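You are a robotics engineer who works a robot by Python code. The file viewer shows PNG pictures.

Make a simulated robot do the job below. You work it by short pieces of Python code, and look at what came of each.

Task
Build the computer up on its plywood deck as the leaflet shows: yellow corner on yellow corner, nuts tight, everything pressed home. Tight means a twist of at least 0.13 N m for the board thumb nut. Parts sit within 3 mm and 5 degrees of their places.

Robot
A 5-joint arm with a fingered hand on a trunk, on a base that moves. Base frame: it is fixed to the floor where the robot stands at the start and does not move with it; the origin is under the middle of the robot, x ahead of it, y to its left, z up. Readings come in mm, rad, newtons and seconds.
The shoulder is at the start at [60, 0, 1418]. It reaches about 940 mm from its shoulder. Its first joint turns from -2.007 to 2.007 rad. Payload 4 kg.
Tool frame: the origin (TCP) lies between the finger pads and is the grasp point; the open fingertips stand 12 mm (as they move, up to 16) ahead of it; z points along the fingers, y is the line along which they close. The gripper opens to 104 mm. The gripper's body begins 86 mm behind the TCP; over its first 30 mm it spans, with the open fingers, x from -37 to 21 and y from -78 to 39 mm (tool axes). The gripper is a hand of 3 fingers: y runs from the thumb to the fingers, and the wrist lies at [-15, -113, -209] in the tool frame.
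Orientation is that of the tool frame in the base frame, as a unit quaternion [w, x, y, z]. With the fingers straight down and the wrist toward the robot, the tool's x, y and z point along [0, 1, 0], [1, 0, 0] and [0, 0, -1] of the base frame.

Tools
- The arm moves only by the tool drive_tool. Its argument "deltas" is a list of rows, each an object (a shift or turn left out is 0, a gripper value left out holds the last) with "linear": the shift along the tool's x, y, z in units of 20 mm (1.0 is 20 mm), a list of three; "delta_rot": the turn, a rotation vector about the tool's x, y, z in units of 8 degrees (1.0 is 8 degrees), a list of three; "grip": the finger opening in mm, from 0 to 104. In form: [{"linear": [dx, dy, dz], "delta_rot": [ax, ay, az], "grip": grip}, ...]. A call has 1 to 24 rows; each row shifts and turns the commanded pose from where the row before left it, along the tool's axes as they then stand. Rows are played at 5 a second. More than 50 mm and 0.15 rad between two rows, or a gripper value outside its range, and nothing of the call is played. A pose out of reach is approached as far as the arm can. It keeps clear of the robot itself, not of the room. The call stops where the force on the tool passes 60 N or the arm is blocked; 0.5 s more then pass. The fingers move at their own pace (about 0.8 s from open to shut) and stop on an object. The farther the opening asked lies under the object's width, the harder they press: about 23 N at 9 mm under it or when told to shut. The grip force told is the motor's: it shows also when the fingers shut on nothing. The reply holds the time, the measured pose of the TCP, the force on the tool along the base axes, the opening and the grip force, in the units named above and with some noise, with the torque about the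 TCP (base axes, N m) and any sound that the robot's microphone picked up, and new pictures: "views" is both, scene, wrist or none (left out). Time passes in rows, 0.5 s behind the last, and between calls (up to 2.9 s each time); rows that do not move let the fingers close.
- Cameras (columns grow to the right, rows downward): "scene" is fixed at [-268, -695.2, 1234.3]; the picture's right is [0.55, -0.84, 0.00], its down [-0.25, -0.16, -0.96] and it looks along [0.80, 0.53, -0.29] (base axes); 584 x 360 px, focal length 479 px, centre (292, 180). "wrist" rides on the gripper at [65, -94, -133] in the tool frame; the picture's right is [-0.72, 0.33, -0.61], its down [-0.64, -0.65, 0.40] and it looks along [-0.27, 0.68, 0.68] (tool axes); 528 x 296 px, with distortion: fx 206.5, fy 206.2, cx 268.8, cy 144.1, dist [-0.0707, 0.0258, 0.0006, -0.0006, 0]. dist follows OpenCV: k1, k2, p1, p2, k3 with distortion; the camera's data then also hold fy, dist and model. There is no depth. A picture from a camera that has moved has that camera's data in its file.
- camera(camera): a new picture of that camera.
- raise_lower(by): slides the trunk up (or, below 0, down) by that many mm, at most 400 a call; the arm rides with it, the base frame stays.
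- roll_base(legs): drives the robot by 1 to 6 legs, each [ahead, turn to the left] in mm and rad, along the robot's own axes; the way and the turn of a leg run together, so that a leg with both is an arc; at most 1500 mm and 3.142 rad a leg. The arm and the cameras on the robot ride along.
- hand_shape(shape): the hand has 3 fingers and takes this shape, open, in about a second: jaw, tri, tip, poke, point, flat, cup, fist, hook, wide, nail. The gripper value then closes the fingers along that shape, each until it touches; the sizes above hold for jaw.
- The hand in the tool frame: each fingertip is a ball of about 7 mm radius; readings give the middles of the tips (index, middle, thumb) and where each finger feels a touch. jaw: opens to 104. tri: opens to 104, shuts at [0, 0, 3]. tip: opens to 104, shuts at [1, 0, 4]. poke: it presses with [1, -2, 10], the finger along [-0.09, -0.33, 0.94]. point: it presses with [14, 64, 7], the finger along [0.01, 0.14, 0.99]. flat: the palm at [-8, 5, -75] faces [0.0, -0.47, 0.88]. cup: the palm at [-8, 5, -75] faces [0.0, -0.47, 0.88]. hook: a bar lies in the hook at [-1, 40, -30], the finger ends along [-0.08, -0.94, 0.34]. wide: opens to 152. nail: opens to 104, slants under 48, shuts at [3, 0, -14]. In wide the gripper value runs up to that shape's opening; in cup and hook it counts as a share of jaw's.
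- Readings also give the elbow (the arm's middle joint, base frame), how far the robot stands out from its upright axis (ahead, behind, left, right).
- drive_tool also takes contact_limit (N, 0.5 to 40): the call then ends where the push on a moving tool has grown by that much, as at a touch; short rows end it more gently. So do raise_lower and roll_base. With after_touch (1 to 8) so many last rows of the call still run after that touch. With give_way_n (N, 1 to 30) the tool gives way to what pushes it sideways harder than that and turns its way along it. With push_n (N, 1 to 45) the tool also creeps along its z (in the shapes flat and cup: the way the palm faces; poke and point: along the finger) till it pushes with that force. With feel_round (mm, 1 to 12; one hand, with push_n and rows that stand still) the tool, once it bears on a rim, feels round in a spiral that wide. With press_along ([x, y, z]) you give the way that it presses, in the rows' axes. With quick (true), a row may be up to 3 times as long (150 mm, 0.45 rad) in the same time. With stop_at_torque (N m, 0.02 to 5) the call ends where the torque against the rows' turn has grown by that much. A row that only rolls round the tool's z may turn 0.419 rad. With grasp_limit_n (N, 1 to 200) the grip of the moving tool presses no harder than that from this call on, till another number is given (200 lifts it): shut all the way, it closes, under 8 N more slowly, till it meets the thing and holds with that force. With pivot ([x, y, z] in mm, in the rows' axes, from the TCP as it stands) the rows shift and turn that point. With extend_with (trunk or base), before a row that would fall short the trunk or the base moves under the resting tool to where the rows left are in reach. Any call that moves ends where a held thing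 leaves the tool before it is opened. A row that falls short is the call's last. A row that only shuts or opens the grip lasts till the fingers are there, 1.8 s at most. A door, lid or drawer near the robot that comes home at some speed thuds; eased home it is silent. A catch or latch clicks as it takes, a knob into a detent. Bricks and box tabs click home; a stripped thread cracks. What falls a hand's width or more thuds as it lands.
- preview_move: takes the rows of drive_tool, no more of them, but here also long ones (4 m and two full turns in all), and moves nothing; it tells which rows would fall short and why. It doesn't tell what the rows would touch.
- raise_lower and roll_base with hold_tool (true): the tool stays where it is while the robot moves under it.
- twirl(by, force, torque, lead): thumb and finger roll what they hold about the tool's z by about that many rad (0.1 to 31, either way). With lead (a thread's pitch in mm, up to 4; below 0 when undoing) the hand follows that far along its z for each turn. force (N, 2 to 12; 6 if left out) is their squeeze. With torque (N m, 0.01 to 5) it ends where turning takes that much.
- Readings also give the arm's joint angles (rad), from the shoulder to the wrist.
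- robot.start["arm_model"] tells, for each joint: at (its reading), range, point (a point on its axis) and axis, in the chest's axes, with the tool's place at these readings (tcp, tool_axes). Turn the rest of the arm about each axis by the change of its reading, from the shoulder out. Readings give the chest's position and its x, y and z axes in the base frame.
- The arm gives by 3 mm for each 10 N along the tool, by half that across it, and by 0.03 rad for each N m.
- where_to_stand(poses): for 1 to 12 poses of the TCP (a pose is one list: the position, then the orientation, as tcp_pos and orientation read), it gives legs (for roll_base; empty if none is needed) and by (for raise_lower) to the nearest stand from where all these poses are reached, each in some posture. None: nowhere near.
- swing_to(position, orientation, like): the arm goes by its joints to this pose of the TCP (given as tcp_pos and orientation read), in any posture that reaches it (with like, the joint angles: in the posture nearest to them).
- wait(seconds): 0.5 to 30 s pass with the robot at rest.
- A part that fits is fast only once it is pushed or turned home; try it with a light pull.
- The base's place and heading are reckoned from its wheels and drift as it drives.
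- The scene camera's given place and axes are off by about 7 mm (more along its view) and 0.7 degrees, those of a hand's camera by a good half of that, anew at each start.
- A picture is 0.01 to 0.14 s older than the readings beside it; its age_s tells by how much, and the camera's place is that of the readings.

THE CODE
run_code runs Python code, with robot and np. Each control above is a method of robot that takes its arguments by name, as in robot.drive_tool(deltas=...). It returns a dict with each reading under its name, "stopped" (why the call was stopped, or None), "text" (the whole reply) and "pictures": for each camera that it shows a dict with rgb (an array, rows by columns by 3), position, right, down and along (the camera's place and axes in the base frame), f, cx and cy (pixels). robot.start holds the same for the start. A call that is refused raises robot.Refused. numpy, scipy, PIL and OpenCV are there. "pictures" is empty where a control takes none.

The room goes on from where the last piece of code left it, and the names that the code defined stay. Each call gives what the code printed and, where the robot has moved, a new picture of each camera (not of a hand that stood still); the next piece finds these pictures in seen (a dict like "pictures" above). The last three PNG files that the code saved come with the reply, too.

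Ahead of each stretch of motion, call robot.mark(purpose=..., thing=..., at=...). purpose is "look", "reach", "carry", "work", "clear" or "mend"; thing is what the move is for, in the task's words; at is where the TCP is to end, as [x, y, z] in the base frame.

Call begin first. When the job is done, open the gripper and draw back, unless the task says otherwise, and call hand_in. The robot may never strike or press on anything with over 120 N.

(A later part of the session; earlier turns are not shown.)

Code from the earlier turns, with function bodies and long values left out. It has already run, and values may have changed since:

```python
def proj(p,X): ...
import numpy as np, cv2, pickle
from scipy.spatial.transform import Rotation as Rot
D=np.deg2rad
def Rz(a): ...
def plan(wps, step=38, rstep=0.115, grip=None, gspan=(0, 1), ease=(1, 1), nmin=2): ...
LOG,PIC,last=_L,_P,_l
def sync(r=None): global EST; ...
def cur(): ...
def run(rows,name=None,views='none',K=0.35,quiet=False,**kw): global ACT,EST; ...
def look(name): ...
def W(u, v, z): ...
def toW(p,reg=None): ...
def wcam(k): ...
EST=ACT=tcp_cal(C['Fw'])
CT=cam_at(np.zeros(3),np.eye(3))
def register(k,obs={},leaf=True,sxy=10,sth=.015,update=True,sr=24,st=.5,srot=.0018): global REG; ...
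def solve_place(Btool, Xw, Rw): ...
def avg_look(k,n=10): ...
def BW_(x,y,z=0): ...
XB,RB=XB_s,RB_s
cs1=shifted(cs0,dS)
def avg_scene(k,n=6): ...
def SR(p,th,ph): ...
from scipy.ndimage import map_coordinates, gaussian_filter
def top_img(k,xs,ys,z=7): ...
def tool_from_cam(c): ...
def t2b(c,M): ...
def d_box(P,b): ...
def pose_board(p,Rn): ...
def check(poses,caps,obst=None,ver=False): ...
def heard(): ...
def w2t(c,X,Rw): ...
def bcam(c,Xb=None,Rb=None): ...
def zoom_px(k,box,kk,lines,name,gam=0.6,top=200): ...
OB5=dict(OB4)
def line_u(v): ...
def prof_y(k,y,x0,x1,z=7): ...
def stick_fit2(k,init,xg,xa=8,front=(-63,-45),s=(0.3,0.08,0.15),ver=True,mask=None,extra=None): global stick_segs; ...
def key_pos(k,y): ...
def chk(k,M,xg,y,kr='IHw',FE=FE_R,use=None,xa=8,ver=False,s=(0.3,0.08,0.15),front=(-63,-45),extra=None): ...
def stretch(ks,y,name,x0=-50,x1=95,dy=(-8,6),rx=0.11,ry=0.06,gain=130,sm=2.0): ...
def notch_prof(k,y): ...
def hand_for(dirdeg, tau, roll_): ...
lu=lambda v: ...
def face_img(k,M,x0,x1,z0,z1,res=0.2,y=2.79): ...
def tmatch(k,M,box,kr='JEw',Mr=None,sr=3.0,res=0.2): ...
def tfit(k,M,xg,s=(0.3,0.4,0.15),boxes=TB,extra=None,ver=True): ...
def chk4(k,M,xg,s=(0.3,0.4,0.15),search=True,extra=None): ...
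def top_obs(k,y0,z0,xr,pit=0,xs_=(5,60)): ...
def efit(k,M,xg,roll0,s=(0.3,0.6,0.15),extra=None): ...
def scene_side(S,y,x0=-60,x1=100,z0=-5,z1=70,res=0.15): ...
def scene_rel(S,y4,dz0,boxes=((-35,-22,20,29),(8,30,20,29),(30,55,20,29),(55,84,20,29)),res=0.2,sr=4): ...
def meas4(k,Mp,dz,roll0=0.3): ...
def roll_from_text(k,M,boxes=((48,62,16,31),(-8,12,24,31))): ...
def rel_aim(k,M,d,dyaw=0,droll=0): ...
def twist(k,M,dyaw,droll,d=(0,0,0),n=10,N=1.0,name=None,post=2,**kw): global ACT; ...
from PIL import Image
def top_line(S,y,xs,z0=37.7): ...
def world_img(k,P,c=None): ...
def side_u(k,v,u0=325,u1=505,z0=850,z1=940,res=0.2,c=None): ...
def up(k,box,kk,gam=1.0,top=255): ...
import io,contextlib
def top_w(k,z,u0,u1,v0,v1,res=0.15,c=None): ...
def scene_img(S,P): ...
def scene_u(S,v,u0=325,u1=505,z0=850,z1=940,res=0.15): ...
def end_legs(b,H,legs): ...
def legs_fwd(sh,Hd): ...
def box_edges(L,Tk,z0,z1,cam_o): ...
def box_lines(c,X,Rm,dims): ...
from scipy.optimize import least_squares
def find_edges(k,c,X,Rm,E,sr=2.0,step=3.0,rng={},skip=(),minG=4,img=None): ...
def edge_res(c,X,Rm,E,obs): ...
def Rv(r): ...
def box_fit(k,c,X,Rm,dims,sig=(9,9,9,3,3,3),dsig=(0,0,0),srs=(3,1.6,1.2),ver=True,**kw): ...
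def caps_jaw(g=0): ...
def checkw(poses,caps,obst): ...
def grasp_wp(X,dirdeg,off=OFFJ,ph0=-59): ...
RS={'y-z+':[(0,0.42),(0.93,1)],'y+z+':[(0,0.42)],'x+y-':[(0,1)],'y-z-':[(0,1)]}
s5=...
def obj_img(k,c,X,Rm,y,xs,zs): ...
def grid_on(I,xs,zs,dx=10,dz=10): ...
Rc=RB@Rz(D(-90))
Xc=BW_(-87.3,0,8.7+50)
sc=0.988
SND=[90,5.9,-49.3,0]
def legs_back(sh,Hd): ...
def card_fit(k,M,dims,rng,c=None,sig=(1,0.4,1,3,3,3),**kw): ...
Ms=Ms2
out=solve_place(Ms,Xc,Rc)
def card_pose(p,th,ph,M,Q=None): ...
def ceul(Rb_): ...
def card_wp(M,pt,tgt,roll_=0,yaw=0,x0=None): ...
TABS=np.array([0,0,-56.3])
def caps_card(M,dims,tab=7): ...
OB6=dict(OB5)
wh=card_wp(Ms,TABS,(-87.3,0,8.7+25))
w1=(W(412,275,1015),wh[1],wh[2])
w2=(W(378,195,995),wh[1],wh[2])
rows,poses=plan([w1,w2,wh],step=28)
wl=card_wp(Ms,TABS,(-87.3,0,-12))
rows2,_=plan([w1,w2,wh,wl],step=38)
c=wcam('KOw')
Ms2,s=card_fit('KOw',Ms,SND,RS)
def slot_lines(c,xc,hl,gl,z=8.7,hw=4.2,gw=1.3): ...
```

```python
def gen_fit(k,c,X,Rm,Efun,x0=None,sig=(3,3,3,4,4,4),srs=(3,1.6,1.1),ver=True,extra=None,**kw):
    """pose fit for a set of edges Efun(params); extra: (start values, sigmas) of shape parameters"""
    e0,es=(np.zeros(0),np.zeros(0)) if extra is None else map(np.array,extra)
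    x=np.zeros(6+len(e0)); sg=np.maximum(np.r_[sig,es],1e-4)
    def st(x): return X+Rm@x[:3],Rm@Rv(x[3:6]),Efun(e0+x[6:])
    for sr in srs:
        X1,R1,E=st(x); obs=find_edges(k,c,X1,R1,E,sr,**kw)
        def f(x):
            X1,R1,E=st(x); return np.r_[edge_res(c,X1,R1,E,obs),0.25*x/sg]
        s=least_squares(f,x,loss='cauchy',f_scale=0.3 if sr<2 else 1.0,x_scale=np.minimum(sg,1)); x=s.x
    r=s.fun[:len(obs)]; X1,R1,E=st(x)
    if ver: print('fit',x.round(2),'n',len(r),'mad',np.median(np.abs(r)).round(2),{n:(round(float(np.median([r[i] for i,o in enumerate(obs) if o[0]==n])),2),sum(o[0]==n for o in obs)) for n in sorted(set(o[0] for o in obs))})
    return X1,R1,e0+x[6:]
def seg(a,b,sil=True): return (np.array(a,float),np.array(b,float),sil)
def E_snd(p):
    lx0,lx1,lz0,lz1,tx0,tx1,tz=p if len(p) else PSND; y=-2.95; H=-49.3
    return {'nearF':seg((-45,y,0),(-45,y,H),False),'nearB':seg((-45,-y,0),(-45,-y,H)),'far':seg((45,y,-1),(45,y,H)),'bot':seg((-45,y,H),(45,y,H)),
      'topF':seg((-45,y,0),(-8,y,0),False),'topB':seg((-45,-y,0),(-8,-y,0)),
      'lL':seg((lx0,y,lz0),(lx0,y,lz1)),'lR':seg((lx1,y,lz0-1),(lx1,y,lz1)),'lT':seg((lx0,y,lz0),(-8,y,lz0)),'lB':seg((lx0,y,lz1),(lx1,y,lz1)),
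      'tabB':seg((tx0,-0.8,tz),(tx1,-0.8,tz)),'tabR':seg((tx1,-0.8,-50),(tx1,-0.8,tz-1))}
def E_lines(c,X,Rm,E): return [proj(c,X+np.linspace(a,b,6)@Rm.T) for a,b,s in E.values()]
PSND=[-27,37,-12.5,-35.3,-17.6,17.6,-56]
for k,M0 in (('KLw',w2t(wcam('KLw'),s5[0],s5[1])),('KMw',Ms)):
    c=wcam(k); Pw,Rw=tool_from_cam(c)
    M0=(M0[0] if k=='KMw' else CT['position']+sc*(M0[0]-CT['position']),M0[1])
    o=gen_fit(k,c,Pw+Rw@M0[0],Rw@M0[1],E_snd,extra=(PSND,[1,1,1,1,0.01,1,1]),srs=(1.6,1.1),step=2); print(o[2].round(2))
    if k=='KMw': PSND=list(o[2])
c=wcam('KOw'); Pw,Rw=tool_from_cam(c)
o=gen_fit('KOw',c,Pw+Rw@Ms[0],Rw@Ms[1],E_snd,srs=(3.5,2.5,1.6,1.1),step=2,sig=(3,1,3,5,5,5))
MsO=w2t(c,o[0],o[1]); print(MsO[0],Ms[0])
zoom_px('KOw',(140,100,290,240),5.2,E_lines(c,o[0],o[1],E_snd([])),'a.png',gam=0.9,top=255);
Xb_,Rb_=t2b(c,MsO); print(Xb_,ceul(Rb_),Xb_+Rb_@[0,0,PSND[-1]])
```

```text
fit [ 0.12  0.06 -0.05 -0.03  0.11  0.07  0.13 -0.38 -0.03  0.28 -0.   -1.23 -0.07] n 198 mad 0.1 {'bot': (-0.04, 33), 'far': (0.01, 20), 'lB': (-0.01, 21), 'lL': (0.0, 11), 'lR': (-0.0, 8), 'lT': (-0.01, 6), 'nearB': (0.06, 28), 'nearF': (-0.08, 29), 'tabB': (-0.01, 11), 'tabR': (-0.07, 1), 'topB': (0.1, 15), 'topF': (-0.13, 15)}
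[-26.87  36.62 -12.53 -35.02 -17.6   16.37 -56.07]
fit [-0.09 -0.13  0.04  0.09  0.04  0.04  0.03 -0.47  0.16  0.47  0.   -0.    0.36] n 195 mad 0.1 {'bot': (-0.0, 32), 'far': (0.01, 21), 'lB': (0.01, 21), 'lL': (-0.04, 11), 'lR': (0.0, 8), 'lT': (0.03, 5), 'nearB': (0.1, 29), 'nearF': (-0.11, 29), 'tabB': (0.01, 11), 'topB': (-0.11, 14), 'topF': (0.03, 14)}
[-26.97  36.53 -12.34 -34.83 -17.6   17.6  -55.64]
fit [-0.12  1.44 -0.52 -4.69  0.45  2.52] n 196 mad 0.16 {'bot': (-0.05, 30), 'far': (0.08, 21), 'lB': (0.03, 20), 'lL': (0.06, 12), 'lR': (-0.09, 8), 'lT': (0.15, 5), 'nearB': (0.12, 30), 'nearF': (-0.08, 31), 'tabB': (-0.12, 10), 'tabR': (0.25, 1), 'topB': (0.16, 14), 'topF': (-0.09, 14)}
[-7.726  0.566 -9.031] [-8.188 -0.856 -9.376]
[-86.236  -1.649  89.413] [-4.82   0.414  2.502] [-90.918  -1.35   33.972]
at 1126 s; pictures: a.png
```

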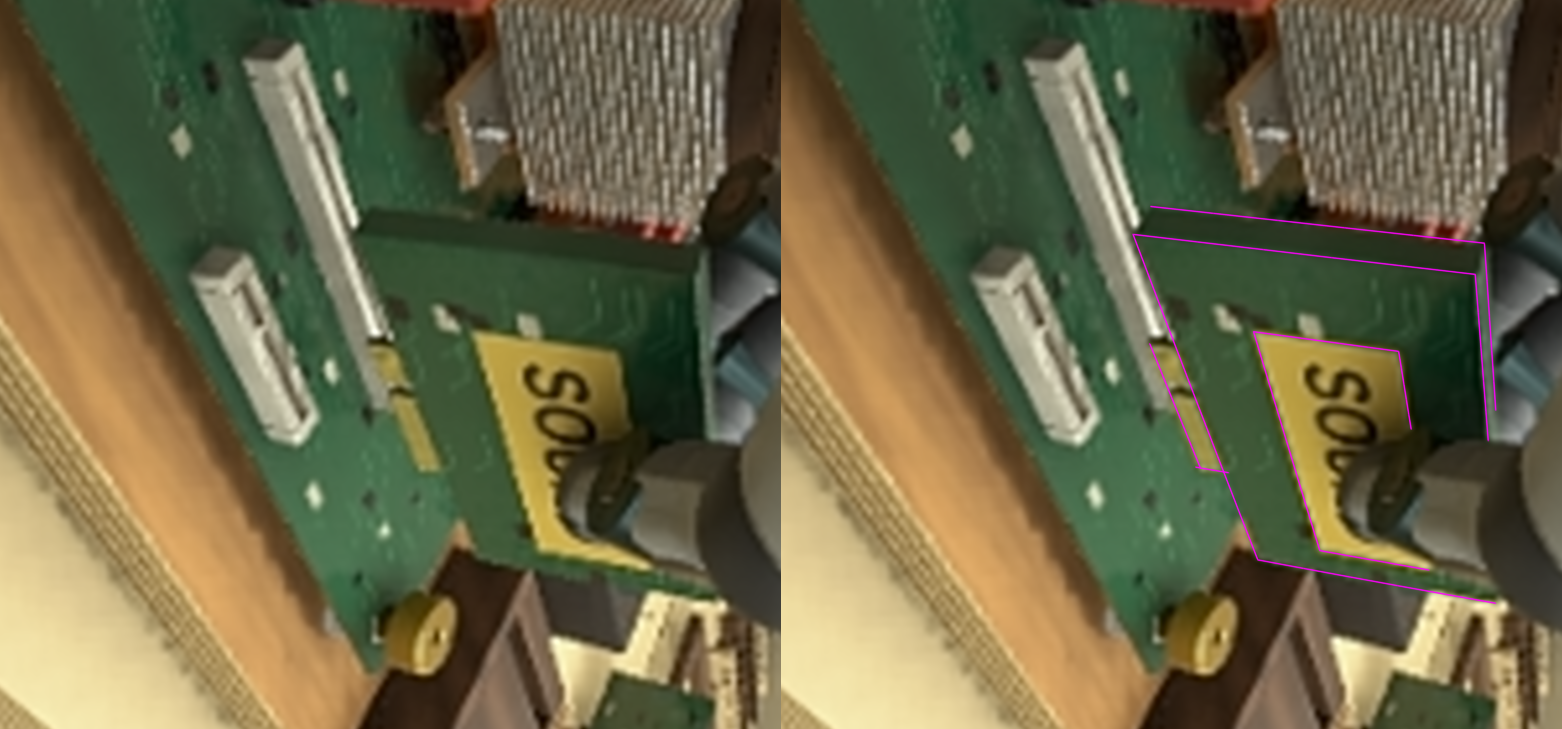

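```python
def snd_meas(k,M,ver=False,srs=(3.5,2.5,1.6,1.1),c=None):
    c=c or wcam(k); Pw,Rw=tool_from_cam(c)
    o=gen_fit(k,c,Pw+Rw@M[0],Rw@M[1],E_snd,srs=srs,step=2,sig=(3,1,3,5,5,5),ver=ver); return w2t(c,o[0],o[1])
def dM(M,M0): return (M0[1].T@(M[0]-M0[0])).round(1),Rot.from_matrix(M0[1].T@M[1]).as_rotvec(degrees=True).round(2)
print('KN',dM(snd_meas('KNw',Ms),Ms)); print('KO',dM(MsO,Ms))
look('KP'); avg_look('KPw',12); register('KPw',update=False)
MsP=snd_meas('KPw',MsO,True); print('KP',dM(MsP,Ms),last['time_s'])
def prof(k,a0,a1,b0,b1,z,axis):
    if axis=='x': a=np.arange(a0,a1,0.05); I=top_img(k,a,np.arange(b0,b1,0.25),z).mean(0).mean(1)
    else: a=np.arange(a0,a1,0.05); I=top_img(k,np.arange(b0,b1,0.1),a,z).mean(1).mean(1)
    g=np.gradient(gaussian_filter(I,3))*20
    return [(round(a[i],2),int(g[i])) for i in range(1,len(a)-1) if abs(g[i])>abs(g[i-1]) and abs(g[i])>=abs(g[i+1]) and abs(g[i])>18]
for k in ('JFw','JGw','JWw'):
    print(k,bcam(wcam(k))['position'].round(1))
    print('  gfx x',prof(k,-66,-50,-30,-15,8,'x'),' y',prof(k,-52,-36,-58.6,-57.8,8,'y'))
    print('  snd x',prof(k,-95,-79,-16,-6,8,'x'),' y',prof(k,-28,-12,-87.7,-86.9,8,'y'))
k='JAw'; print(k,'gfx x',prof(k,-66,-50,34,42,8,'x'),'y',prof(k,24,52,-58.8,-58,8,'y')); print(' snd x',prof(k,-95,-79,10,17,8,'x'),'y',prof(k,0,28,-87.5,-86.7,8,'y'))
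```

```text
KN (array([ 0.1,  0.1, -0.3]), array([ 0.29, -0.1 , -0.75]))
KO (array([-0.1,  1.4, -0.5]), array([-4.69,  0.45,  2.52]))
reg KPw leaf 41 drift [0. 0.] -0.0 extra [-0.02 -0.    0.01] [0.2 0.6 1.2] rms 0.05 []
   tcp [360.9 147.  972.2] shoulder [  25.5  497.8 1357.7] H -94.96
fit [ 0.07  0.05 -0.02 -0.02  0.01 -0.02] n 196 mad 0.15 {'bot': (-0.05, 30), 'far': (0.08, 21), 'lB': (0.04, 20), 'lL': (0.06, 12), 'lR': (-0.08, 8), 'lT': (0.15, 5), 'nearB': (0.12, 30), 'nearF': (-0.09, 31), 'tabB': (-0.13, 10), 'tabR': (0.24, 1), 'topB': (0.17, 14), 'topF': (-0.08, 14)}
KP (array([-0.1,  1.5, -0.5]), array([-4.7 ,  0.45,  2.5 ])) 1125.7
JFw [-26.9  48.2 248.9]
  gfx x [(np.float64(-62.35), 74), (np.float64(-59.7), -119), (np.float64(-57.75), 132), (np.float64(-55.05), -125), (np.float64(-53.55), 46)]  y [(np.float64(-43.2), -116)]
  snd x [(np.float64(-94.4), -29), (np.float64(-91.4), 133), (np.float64(-89.05), -111), (np.float64(-86.65), 174), (np.float64(-84.05), -128), (np.float64(-82.35), 45)]  y [(np.float64(-22.5), 105), (np.float64(-18.65), -125), (np.float64(-14.55), 23), (np.float64(-12.75), -29)]
JGw [-27.   43.4 201.7]
  gfx x [(np.float64(-62.3), 85), (np.float64(-60.0), -109), (np.float64(-57.6), 167), (np.float64(-55.1), -120)]  y [(np.float64(-43.05), -134)]
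  snd x [(np.float64(-93.65), -53), (np.float64(-91.7), 151), (np.float64(-88.95), -147), (np.float64(-86.65), 181), (np.float64(-84.15), -143), (np.float64(-82.2), 33)]  y [(np.float64(-22.35), 115), (np.float64(-18.65), -174), (np.float64(-17.35), 18), (np.float64(-16.2), -37)]
JWw [-26.9  47.6 177.6]
  gfx x [(np.float64(-62.5), 109), (np.float64(-59.85), -125), (np.float64(-57.6), 146), (np.float64(-54.95), -143)]  y [(np.float64(-46.75), -34), (np.float64(-42.95), -107)]
  snd x [(np.float64(-93.3), -81), (np.float64(-91.55), 147), (np.float64(-88.9), -177), (np.float64(-86.7), 191), (np.float64(-84.15), -161), (np.float64(-81.6), 25)]  y [(np.float64(-23.6), -21), (np.float64(-22.45), 157), (np.float64(-18.65), -192)]
JAw gfx x [(np.float64(-62.05), 99), (np.float64(-59.4), -111), (np.float64(-57.35), 120), (np.float64(-54.85), -108)] y [(np.float64(24.5), -18), (np.float64(30.2), 153), (np.float64(31.7), -137), (np.float64(41.8), -23), (np.float64(43.4), 147), (np.float64(44.75), -27), (np.float64(46.95), -103), (np.float64(49.0), -31)]
 snd x [(np.float64(-93.9), 32), (np.float64(-90.7), 51), (np.float64(-88.35), -117), (np.float64(-86.25), 123), (np.float64(-83.6), -133), (np.float64(-81.95), 105)] y [(np.float64(6.0), 93), (np.float64(7.7), -88), (np.float64(13.05), 28), (np.float64(14.95), -19), (np.float64(18.9), 122), (np.float64(22.55), -137), (np.float64(24.5), 27)]
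at 1126 s; pictures: none, as the robot has not moved
```

```python
def E_slot(nm,xc,hl,gl,h,y0=None,y1=None,groove=True):
    hw=3.75; a=hl if y1 is None else y1; b=-hl if y0 is None else y0
    E={nm+'fb':seg((xc-hw,a,0),(xc-hw,b,0)),nm+'bt':seg((xc+hw,a,h),(xc+hw,b,h)),nm+'ft':seg((xc-hw,a,h),(xc-hw,b,h),False),
       nm+'nb':seg((xc-hw,hl,0),(xc+hw,hl,0)),nm+'nt':seg((xc-hw,hl,h),(xc+hw,hl,h),False),nm+'nv':seg((xc+hw,hl,0),(xc+hw,hl,h))}
    if y0 is None: E[nm+'et']=seg((xc-hw,-hl,h),(xc+hw,-hl,h)); E[nm+'ev']=seg((xc-hw,-hl,0),(xc-hw,-hl,h))
    return E
def E_slots(p):
    h=p[0] if len(p) else HS
    E=E_slot('s',-87.8+0.31*(h-8),22.5,18.75,h); E.update(E_slot('g',-58.75+0.16*(h-8),46.9,43.2,h,y0=8)); return E
HS=7.5
c=wcam('KPw')
o=gen_fit('KPw',c,XB,RB,E_slots,extra=([HS],[2]),sig=(2,2,0.7,0.15,0.15,0.3),srs=(1.8,1.2,1.0),step=1.5); print(o[2],RB.T@(o[0]-XB))
zoom_px('KPw',(165,100,235,195),10,E_lines(c,o[0],o[1],E_slots(o[2])),'a.png',gam=0.9,top=255);
```

```text
fit [ 1.52 -0.48 -0.8   0.01 -0.08  0.26 -0.68] n 141 mad 0.09 {'gbt': (0.07, 20), 'gfb': (-0.0, 21), 'gft': (-0.11, 21), 'gnb': (-0.01, 2), 'gnt': (-0.03, 2), 'gnv': (-0.03, 1), 'sbt': (0.17, 21), 'set': (0.09, 2), 'sev': (0.29, 1), 'sfb': (0.03, 21), 'sft': (-0.2, 21), 'snb': (0.04, 3), 'snt': (-0.03, 3), 'snv': (-0.07, 2)}
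[6.819] [ 1.517 -0.478 -0.797]
at 1126 s; pictures: a.png
```

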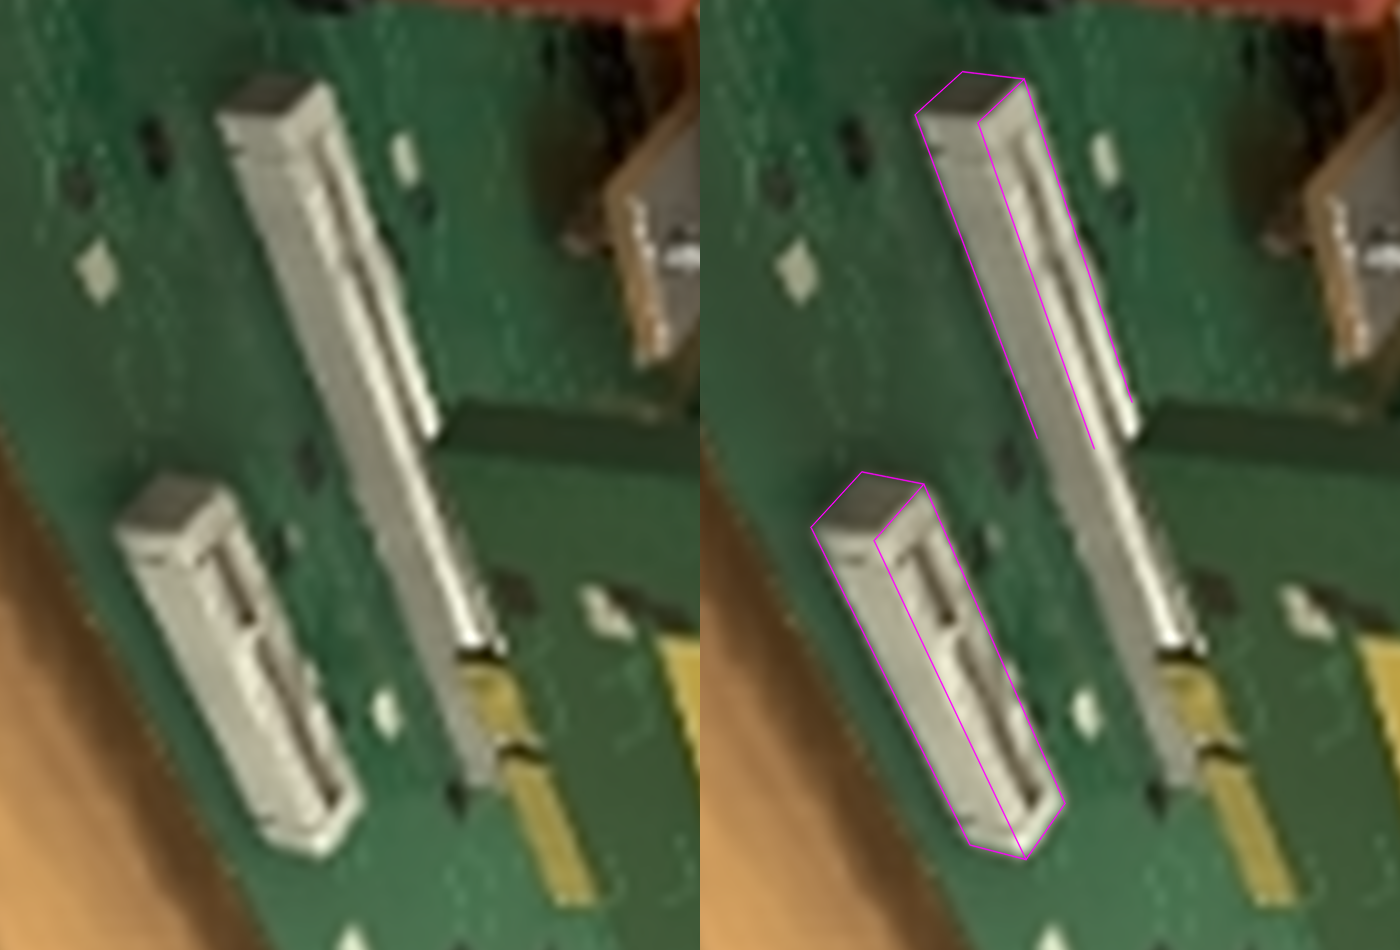

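```python
HS=7.0; XSND=-88.1; XGFX=-58.9
BOFF=np.array([1.5,-0.5,-0.8])
def board_fit(k,Efun,ver=False,reg=True,sig=(2,2,0.5,0.1,0.1,0.3),**kw):
    global BOFF
    if reg:
        with contextlib.redirect_stdout(io.StringIO()): register(k,update=False)
    c=wcam(k); o=gen_fit(k,c,XB+RB@BOFF,RB,Efun,sig=sig,srs=(1.6,1.1,1.0),step=1.5,ver=ver,**kw); return c,o[0],o[1]
def cmeas(k,M,Ecard,Eb,tab,ver=True,srs=(2.5,1.6,1.1),box=(160,100,290,240),kk=5.5,**kw):
    c,Xb,Rb=board_fit(k,Eb,ver=ver); Pw,Rw=tool_from_cam(c)
    o=gen_fit(k,c,Pw+Rw@M[0],Rw@M[1],Ecard,srs=srs,step=2,sig=(3,1,3,5,5,5),ver=ver,**kw); M2=w2t(c,o[0],o[1])
    X_=Rb.T@(o[0]-Xb); R_=Rb.T@o[1]; hl,tz=tab
    print(k,'board off',(RB.T@(Xb-XB)).round(1),'in hand',dM(M2,M),'| top',X_.round(1),'roll,pitch,yaw',ceul(R_).round(2),'tab L',(X_+R_@[-hl,0,tz]).round(2),'R',(X_+R_@[hl,0,tz]).round(2))
    zoom_px(k,box,kk,E_lines(c,o[0],o[1],Ecard([]))+E_lines(c,Xb,Rb,Eb([])),'a.png',gam=0.9,top=255)
    p,R,a=cur(); return dict(M=M2,X=X_,R=R_,p=p.copy(),th=np.rad2deg(a[1]),ph=np.rad2deg(a[2]))
def caim(m,pt,tgt,roll_=0,yaw=0,fix=False,ver=True):
    X0,R0=card_pose(m['p'],m['th'],m['ph'],m['M']); dR=m['R']@R0.T
    def pose(x):
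        X_,R_=card_pose(x[:3],x[3],x[4],m['M']); return m['X']+(X_-X0),dR@R_
    def f(x):
        X_,R_=pose(x); e=ceul(R_); return np.r_[X_+R_@np.array(pt)-np.array(tgt),(x[3:]-[m['th'],m['ph']]) if fix else (e[0]-roll_,e[2]-yaw)]
    x=np.r_[m['p'],m['th'],m['ph']]
    for it in range(10):
        r=f(x); J=np.array([(f(x+0.05*e)-r)/0.05 for e in np.eye(5)]).T; x=x-np.linalg.solve(J,r)
    X_,R_=pose(x)
    if ver: print('aim card',X_.round(1),ceul(R_).round(2),'th,ph',x[3:].round(1),'dTCP',(toW(x[:3])-toW(m['p'])).round(1))
    return (x[:3],x[3],x[4])
TS=(17.6,-55.8)
m=cmeas('KPw',MsP,E_snd,E_slots,TS)
w=caim(m,(0,0,-55.8),(XSND,0,HS+4))
```

```text
fit [ 0.23 -0.31 -0.28  0.01 -0.16  0.22] n 141 mad 0.1 {'gbt': (0.03, 20), 'gfb': (0.08, 21), 'gft': (-0.15, 21), 'gnb': (-0.03, 2), 'gnt': (0.09, 2), 'gnv': (0.05, 1), 'sbt': (0.1, 21), 'set': (0.07, 2), 'sev': (0.2, 1), 'sfb': (0.06, 21), 'sft': (-0.28, 21), 'snb': (-0.06, 3), 'snt': (-0.0, 3), 'snv': (-0.12, 2)}
fit [ 0.01  0.01 -0.   -0.    0.   -0.  ] n 196 mad 0.15 {'bot': (-0.05, 30), 'far': (0.08, 21), 'lB': (0.04, 20), 'lL': (0.06, 12), 'lR': (-0.08, 8), 'lT': (0.15, 5), 'nearB': (0.12, 30), 'nearF': (-0.09, 31), 'tabB': (-0.13, 10), 'tabR': (0.24, 1), 'topB': (0.17, 14), 'topF': (-0.08, 14)}
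KPw board off [ 1.7 -0.8 -1.1] in hand (array([ 0.,  0., -0.]), array([-0.,  0., -0.])) | top [-87.7  -0.6  90.7] roll,pitch,yaw [-5.    0.43  2.27] tab L [-93.21  17.33  35.28] R [-91.84 -17.84  34.95]
aim card [-88.1  -0.6  66.8] [-0.    0.58 -0.  ] th,ph [ 29.5 -53.3] dTCP [  0.6   0.  -23.9]
at 1126 s; pictures: a.png
```

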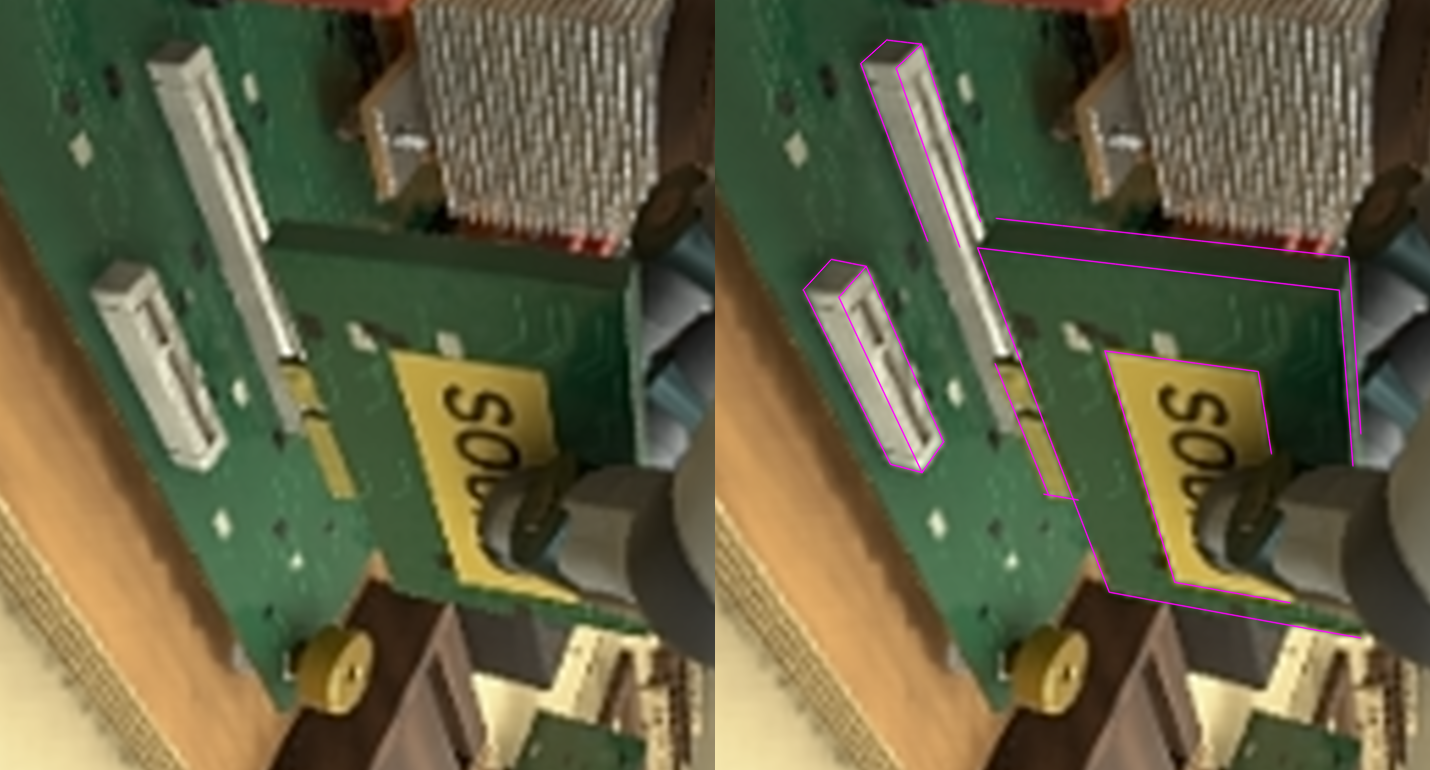

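```python
BOFF=np.array([1.7,-0.8,-1.1])
def cmove(w,name,step=6,hold=2,**kw):
    rows,poses=plan([w],step=step,rstep=0.03); rows=list(rows)+[dict(linear=[0,0,0]) for i in range(hold)]
    run(rows,name,**kw); avg_look(name+'w',12); print('   ',last['fingertips'],last['finger_gap'],heard())
cmove(w,'KQ',grasp_limit_n=12)
m=cmeas('KQw',m['M'],E_snd,E_slots,TS,box=(170,100,290,230),kk=6.5)
avg_scene('KQs',10)
def scene_zoom(k,lines,box,kk,name):
    S=PIC[k]['f32']; x0,y0,x1,y1=box; gx,gy=np.meshgrid(np.arange(x0,x1,1/kk),np.arange(y0,y1,1/kk))
    I=np.clip(np.stack([map_coordinates(S[...,i],[gy,gx],order=3) for i in range(3)],-1)*1.3,0,255).astype(np.uint8).copy(); J=I.copy()
    for L in lines: cv2.polylines(J,[((np.array(L)-[x0,y0])*kk*16).astype(np.int32)],False,(255,0,255),1,cv2.LINE_AA,4)
    Image.fromarray(np.hstack([I,J])).save(name)
L=box_lines(cs1,XB+RB@m['X'],RB@m['R'],SND)+E_lines(cs1,XB,RB,E_slots([]))
scene_zoom('KQs',L,(170,150,225,210),13,'b.png')
```

```text
t 1127.4 az,th,ph [-44.1  29.6 -53.6] F [-0.1  0.6 -0.4] M [-0.022  0.001 -0.03 ] gap 1.0 gf 11.3 
   | mean force: [0.22, 0.16, -0.38]
   | touch: [[5.1, 3.7, 3.2], [-10.1, 1.9, 3.3], [-0.9, -3.2, 2.5]]
   | stops so far: 3
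   rows 8 est [361.2 146.5 948.6] meas-cmd [-0.7 -1.5  0.6] [-0.17  0.24  0.06] tips [[5.1, 7.1, 3.5], [-10.1, 6.8, 3.4], [-0.1, -9.3, 3.0]]
    [[5.1, 7.1, 3.5], [-10.1, 6.8, 3.4], [-0.1, -9.3, 3.0]] 1.0 ['mean force: [0.22, 0.16, -0.38]']
fit [-0.36 -0.1   0.35 -0.   -0.06  0.22] n 131 mad 0.13 {'gbt': (0.09, 19), 'gfb': (0.07, 21), 'gft': (-0.32, 15), 'gnb': (-0.08, 2), 'gnt': (0.03, 2), 'gnv': (0.23, 2), 'sbt': (0.06, 20), 'set': (-0.1, 2), 'sev': (0.18, 2), 'sfb': (0.03, 20), 'sft': (-0.53, 18), 'snb': (-0.14, 3), 'snt': (-0.01, 3), 'snv': (-0.11, 2)}
fit [ 4.17  5.52 -1.68 -1.9  -2.53 -2.29] n 146 mad 0.38 {'bot': (-0.17, 24), 'far': (0.02, 18), 'lB': (0.01, 19), 'lL': (-0.22, 5), 'lR': (0.03, 8), 'lT': (0.44, 5), 'nearB': (0.11, 19), 'nearF': (-0.07, 13), 'tabB': (0.18, 7), 'tabR': (1.07, 1), 'topB': (-0.23, 13), 'topF': (0.21, 14)}
KQw board off [ 1.3 -0.9 -0.7] in hand (array([ 4.2,  5.5, -1.7]), array([-1.9 , -2.53, -2.29])) | top [-82.7  -5.1  65.5] roll,pitch,yaw [-1.82 -2.14 -2.23] tab L [-83.83  10.38   9.1 ] R [-85.17 -24.77  10.44]
at 1127 s; pictures: scene, wrist, a.png, b.png
```

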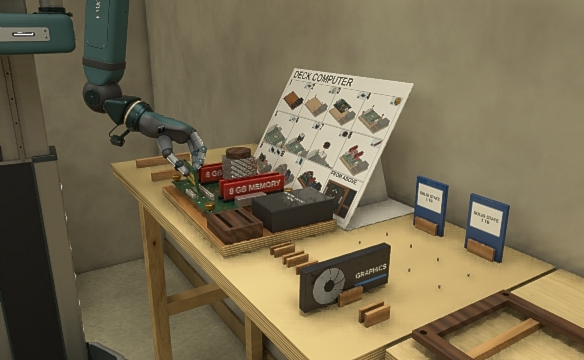

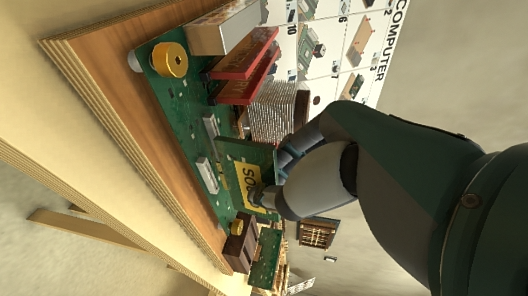

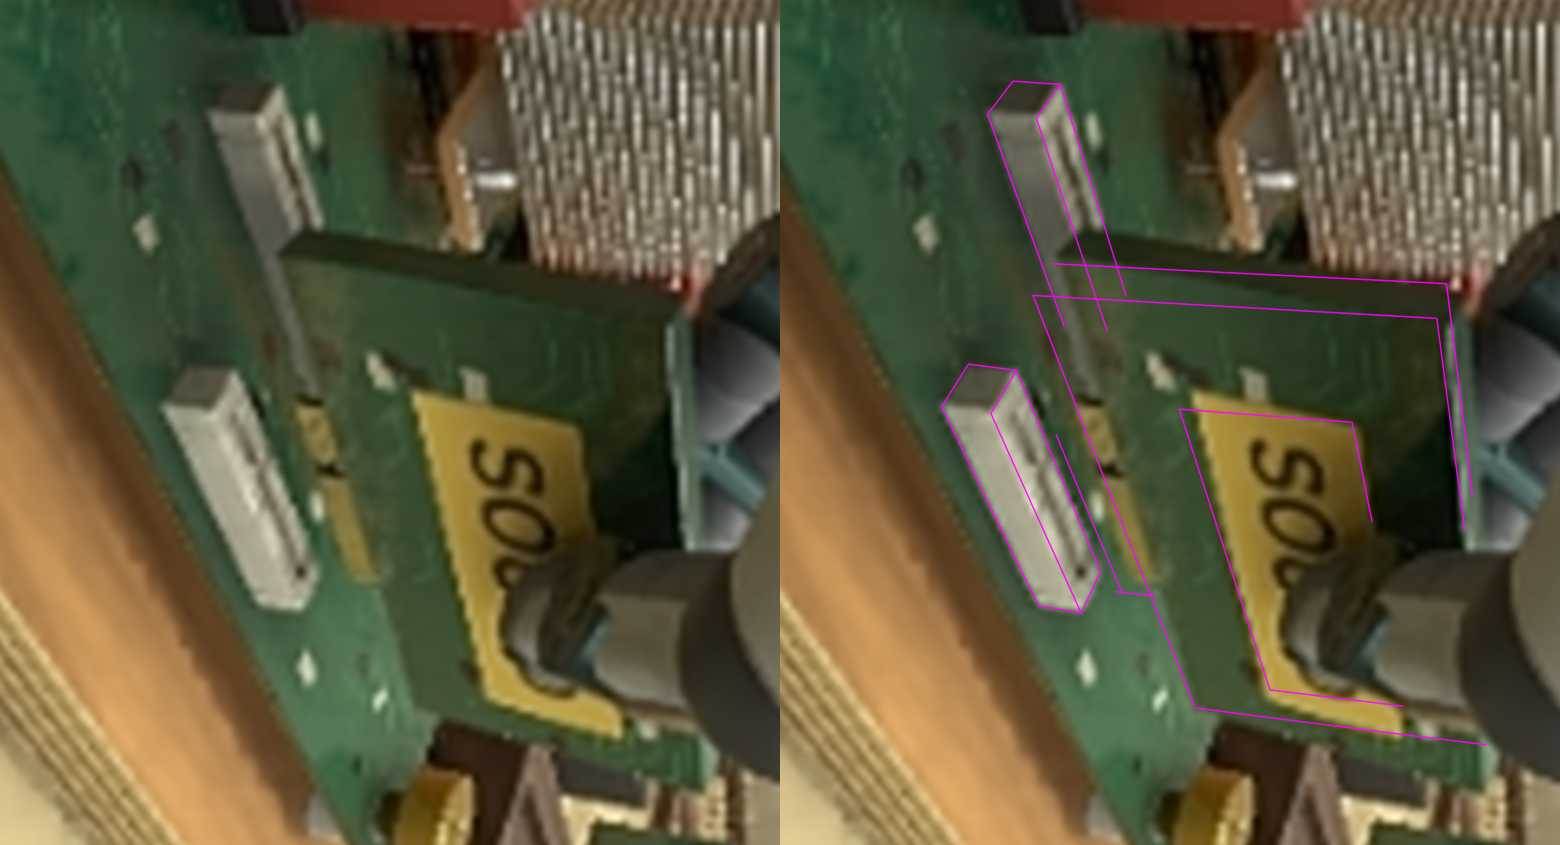

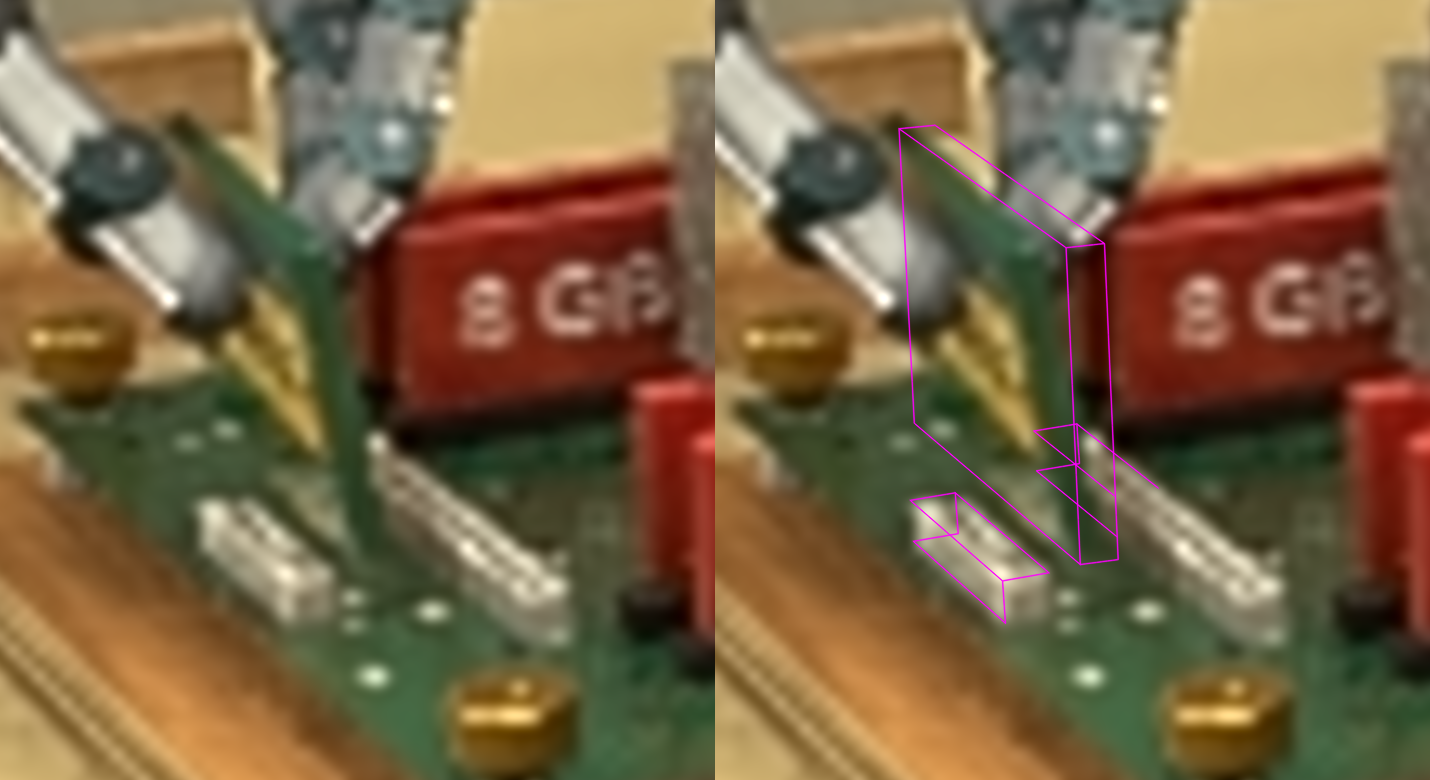

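```python
def best_init(k,Ms_,Ecard):
    c=wcam(k); Pw,Rw=tool_from_cam(c); best=None
    for M in Ms_:
        try: o=gen_fit(k,c,Pw+Rw@M[0],Rw@M[1],Ecard,srs=(3,1.6,1.1),step=2.5,sig=(3,1,3,5,5,5),ver=False)
        except Exception as e: continue
        E=Ecard([]); obs=find_edges(k,c,o[0],o[1],E,1.0,step=2.5); r=edge_res(c,o[0],o[1],E,obs)
        sc_=sum(min(ob[4],30)*np.exp(-(x/0.35)**2) for x,ob in zip(r,obs))
        if best is None or sc_>best[0]: best=(sc_,w2t(c,o[0],o[1]))
    return best[1]
def twists(M,angs_=(-8,-4,0,4,8),pit=(0,)):
    out=[]
    for a in angs_:
        for b in pit:
            Rr=Rv([0,b,a]); c0=np.array([0,-1,3.]); out.append((c0+Rr@(M[0]-c0),Rr@M[1]))
    return out
def E_slots(p):
    h=p[0] if len(p) else HS
    E=E_slot('s',XSND,22.5,18.75,h); E.update(E_slot('g',XGFX,46.9,43.2,h,y0=26)); E.pop('sft'); E.pop('gft'); return E
Mq=best_init('KQw',twists(Ms,(-5,0,5),(-2,0,2)),E_snd)
m=cmeas('KQw',Mq,E_snd,E_slots,TS,box=(170,100,290,230),kk=6.5); print(dM(m['M'],Ms))
L=box_lines(cs1,XB+RB@m['X'],RB@m['R'],SND)+E_lines(cs1,XB,RB,E_slots([]))
scene_zoom('KQs',L,(170,150,225,210),13,'b.png')
w=caim(m,(0,0,-55.8),(XSND,0,HS+2))
```

```text
fit [-0.32 -0.32  0.2   0.01  0.04  0.09] n 80 mad 0.07 {'gbt': (0.01, 11), 'gfb': (-0.0, 11), 'gnb': (-0.04, 2), 'gnt': (0.06, 2), 'gnv': (0.2, 2), 'sbt': (0.01, 20), 'set': (-0.1, 2), 'sev': (0.18, 2), 'sfb': (-0.01, 20), 'snb': (-0.12, 3), 'snt': (0.0, 3), 'snv': (-0.18, 2)}
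fit [ 0.09  0.16 -0.07 -0.12 -0.05 -0.06] n 195 mad 0.11 {'bot': (0.03, 34), 'far': (0.05, 20), 'lB': (-0.0, 22), 'lL': (0.01, 11), 'lR': (-0.04, 8), 'lT': (0.09, 6), 'nearB': (-0.03, 23), 'nearF': (-0.0, 28), 'tabB': (-0.29, 11), 'tabR': (0.36, 1), 'topB': (0.23, 15), 'topF': (-0.26, 16)}
KQw board off [ 1.4 -1.1 -0.9] in hand (array([ 0.1,  0.2, -0.1]), array([-0.12, -0.05, -0.06])) | top [-90.5  -1.1  67.8] roll,pitch,yaw [ 7.98 -1.92 -5.62] tab L [-81.05  14.13  12.08] R [-84.57 -20.88  13.02]
(array([ 0.2, -0.5,  0.2]), array([ 3.15, -1.92, -3.22]))
aim card [-88.1   4.   64.7] [ 0.  -4.1  0. ] th,ph [ 34.3 -61.6] dTCP [ 0.9  4.8 -3.4]
at 1127 s; pictures: a.png, b.png
```

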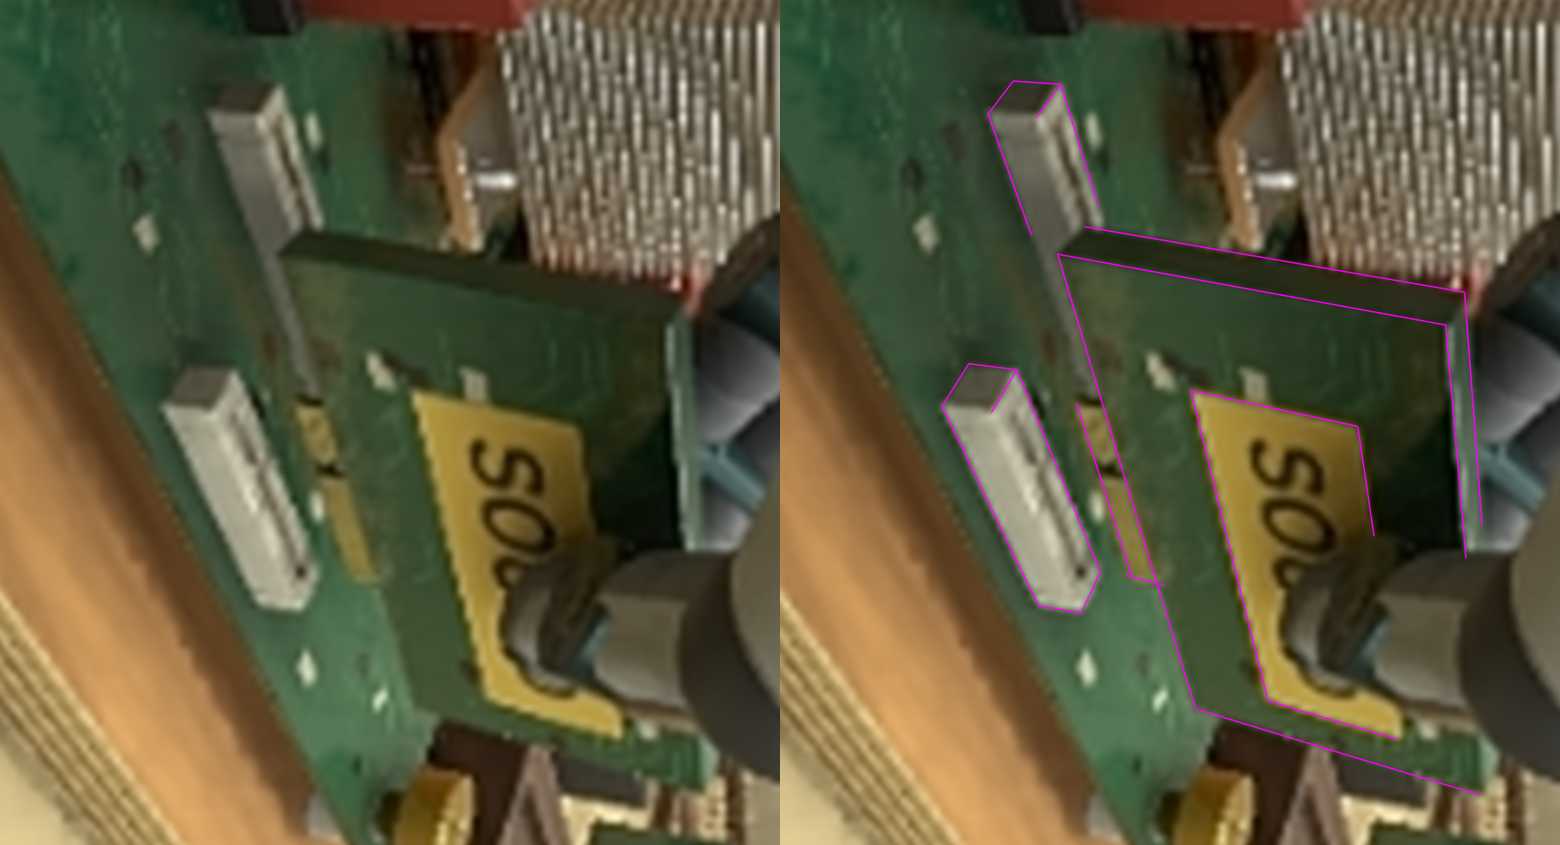

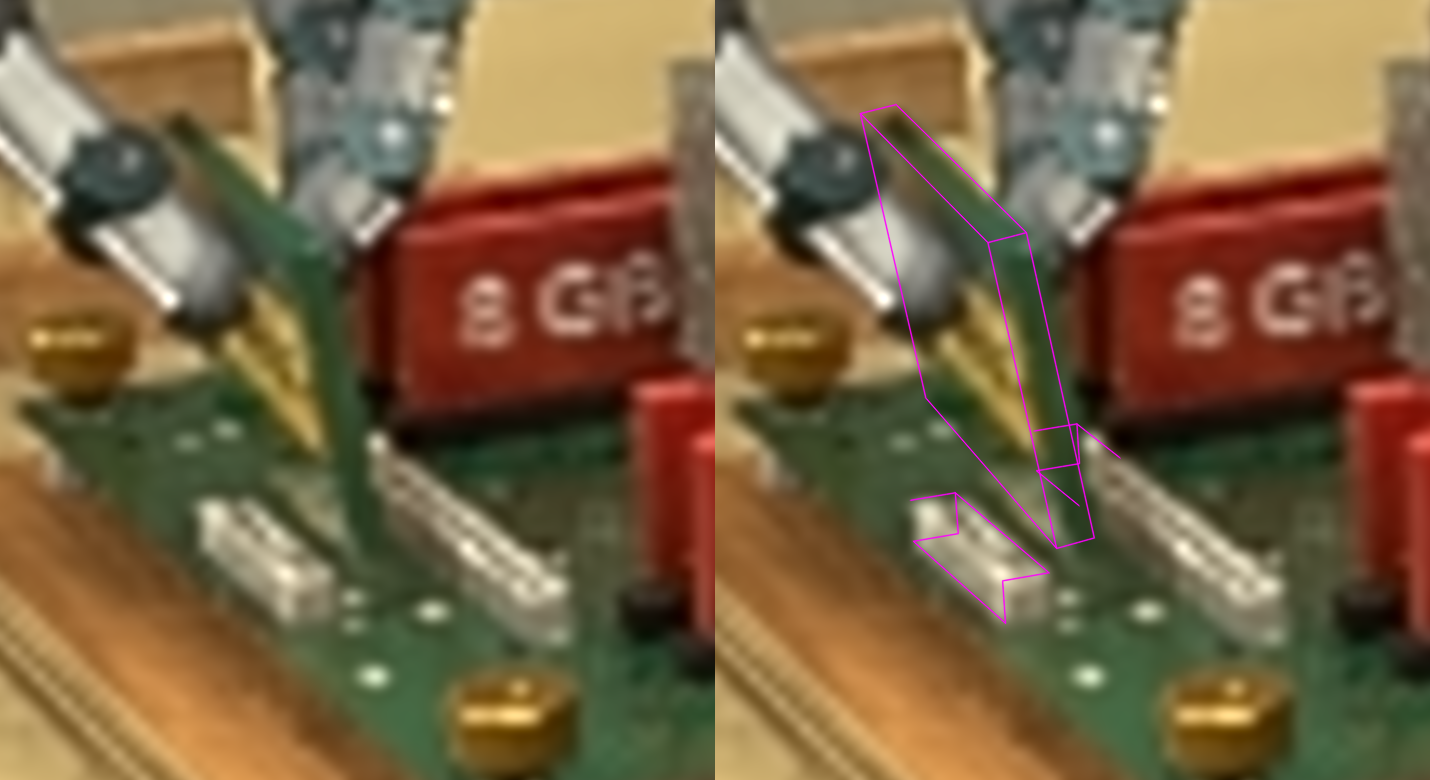

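```python
def scene_cam(ks,ver=False):
    """scene camera with its picture shift calibrated on the two white slots"""
    S=PIC[ks]['f32']; E={}
    for nm,xc,hl in (('s',XSND,22.5),('g',XGFX,46.9)):
        E[nm+'fb']=seg((xc-3.75,hl if nm=='s' else -5,0),(xc-3.75,-hl,0)); E[nm+'bt']=seg((xc+3.75,hl if nm=='s' else -5,HS),(xc+3.75,-hl,HS))
        E[nm+'v']=seg((xc+3.75,-hl,-1.5),(xc+3.75,-hl,HS+1.5)); E[nm+'b']=seg((xc-5,-hl,0),(xc+5,-hl,0))
    return E
# the scene camera's offset on the slots, from a picture with both slots empty: render-free template match
def render_slots(c,box,kk=6):
    x0,y0,x1,y1=box; I=np.zeros(((y1-y0)*kk,(x1-x0)*kk),np.float32)
    for xc,hl in ((XSND,22.5),(XGFX,46.9)):
        def poly(P,v): cv2.fillPoly(I,[(((proj(c,np.array([BW_(*q) for q in P]))-[x0,y0]+0.5)*kk-0.5)*16).astype(np.int32)],v,cv2.LINE_8,4)
        a,b=xc-3.75,xc+3.75
        poly([(a,hl,0),(a,-hl,0),(a,-hl,HS),(a,hl,HS)],0.7); poly([(a,-hl,0),(b,-hl,0),(b,-hl,HS),(a,-hl,HS)],0.6); poly([(a,hl,HS),(a,-hl,HS),(b,-hl,HS),(b,hl,HS)],1.0)
        poly([(xc-1.15,hl-3.7,HS),(xc-1.15,-hl+3.7,HS),(xc+1.15,-hl+3.7,HS),(xc+1.15,hl-3.7,HS)],0.3)
    return gaussian_filter(cv2.resize(I,(x1-x0,y1-y0),interpolation=cv2.INTER_AREA),0.5)
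box=(180,179,220,202)
def slot_shift(ks):
    S=PIC[ks]['f32'][box[1]:box[3],box[0]:box[2],2]; best=[]
    for dx in np.arange(-0.6,1.01,0.1):
        for dy in np.arange(-0.8,0.81,0.1):
            c=dict(cs1); c['cx']=cs1['cx']+dx; c['cy']=cs1['cy']+dy; T_=render_slots(c,box); msk=gaussian_filter(T_,1.2)>0.02
            best.append((np.corrcoef(T_[msk],S[msk])[0,1],round(dx,2),round(dy,2)))
    return max(best)
print(slot_shift('KGs'),slot_shift('KAs'),slot_shift('KMs') if 'f32' in PIC['KMs'] else None)
```

```text
(np.float64(0.8988541223471065), np.float64(0.3), np.float64(0.3)) (np.float64(0.8806616074087591), np.float64(0.3), np.float64(0.2)) None
at 1127 s; pictures: none, as the robot has not moved
```

```python
cs2=dict(cs1); cs2['cx']=cs1['cx']+0.3; cs2['cy']=cs1['cy']+0.25
def joint_fit(k,m,Ecard,Eb,Escene,tab,box=(170,100,290,230),kk=6.5,sbox=(170,150,225,210),skk=13,dims=SND,ws=1.0,ssr=(1.2,0.9),ysig=1.0):
    c,Xb,Rb=board_fit(k+'w',Eb); S=PIC[k+'s']['f32']; x=np.zeros(6); E=Ecard([]); Pw,Rw=tool_from_cam(c)
    def st(x): return m['X']+x[:3],Rv(x[3:])@m['R']
    for sr in ssr:
        X_,R_=st(x); o1=find_edges(k+'w',c,Xb+Rb@X_,Rb@R_,E,1.1,step=2); o2=find_edges(None,cs2,XB+RB@X_,RB@R_,Escene,sr,step=1.2,img=S,minG=6)
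        def f(x):
            X_,R_=st(x); yt=(Rw.T@(Xb+Rb@(X_+R_@[0,0,-14])-Pw))[1]
            return np.r_[0.5*edge_res(c,Xb+Rb@X_,Rb@R_,E,o1),ws*edge_res(cs2,XB+RB@X_,RB@R_,Escene,o2),0.3*(yt+0.9)/ysig]
        s=least_squares(f,x,loss='cauchy',f_scale=0.25); x=s.x
    X_,R_=st(x); r2=s.fun[len(o1):-1]/ws; hl,tz=tab
    print('joint',x.round(2),'wrist mad',(np.median(np.abs(s.fun[:len(o1)]))*2).round(2),'yt',(s.fun[-1]*ysig/0.3-0.9).round(2),{n:(round(float(np.median([r2[i] for i,o in enumerate(o2) if o[0]==n])),2),sum(o[0]==n for o in o2)) for n in sorted(set(o[0] for o in o2))})
    print('   top',X_.round(1),'roll,pitch,yaw',ceul(R_).round(2),'tab L',(X_+R_@[-hl,0,tz]).round(2),'R',(X_+R_@[hl,0,tz]).round(2))
    zoom_px(k+'w',box,kk,E_lines(c,Xb+Rb@X_,Rb@R_,E)+E_lines(c,Xb,Rb,Eb([])),'a.png',gam=0.9,top=255)
    scene_zoom(k+'s',box_lines(cs2,XB+RB@X_,RB@R_,dims),sbox,skk,'b.png')
    m2=dict(m); m2.update(X=X_,R=R_,M=w2t(c,Xb+Rb@X_,Rb@R_)); return m2
ES_snd={'vB':seg((45,2.95,-2),(45,2.95,-42)),'vF':seg((45,-2.95,-14),(45,-2.95,-45)),'tB':seg((-45,2.95,0),(-5,2.95,0)),'lB':seg((-27,-2.95,-34.9),(36.5,-2.95,-34.9)),'lR':seg((36.5,-2.95,-12.4),(36.5,-2.95,-34.9))}
m2=joint_fit('KQ',m,E_snd,E_slots,ES_snd,TS)
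w=caim(m2,(0,0,-55.8),(XSND,0,HS+2))
```

```text
joint [ 0.92 -0.98 -0.4   0.13  0.37 -0.2 ] wrist mad 0.14 yt -0.34 {'lB': (-0.16, 6), 'lR': (0.58, 7), 'tB': (-0.58, 2), 'vB': (0.45, 12), 'vF': (-0.03, 10)}
   top [-89.5  -2.1  67.4] roll,pitch,yaw [ 7.61 -1.83 -5.82] tab L [-80.44  13.24  11.65] R [-84.07 -21.76  12.54]
aim card [-88.1   4.5  64.6] [-0.   -4.65 -0.  ] th,ph [ 33.6 -61.9] dTCP [ 0.1  6.2 -2.9]
at 1127 s; pictures: a.png, b.png
```

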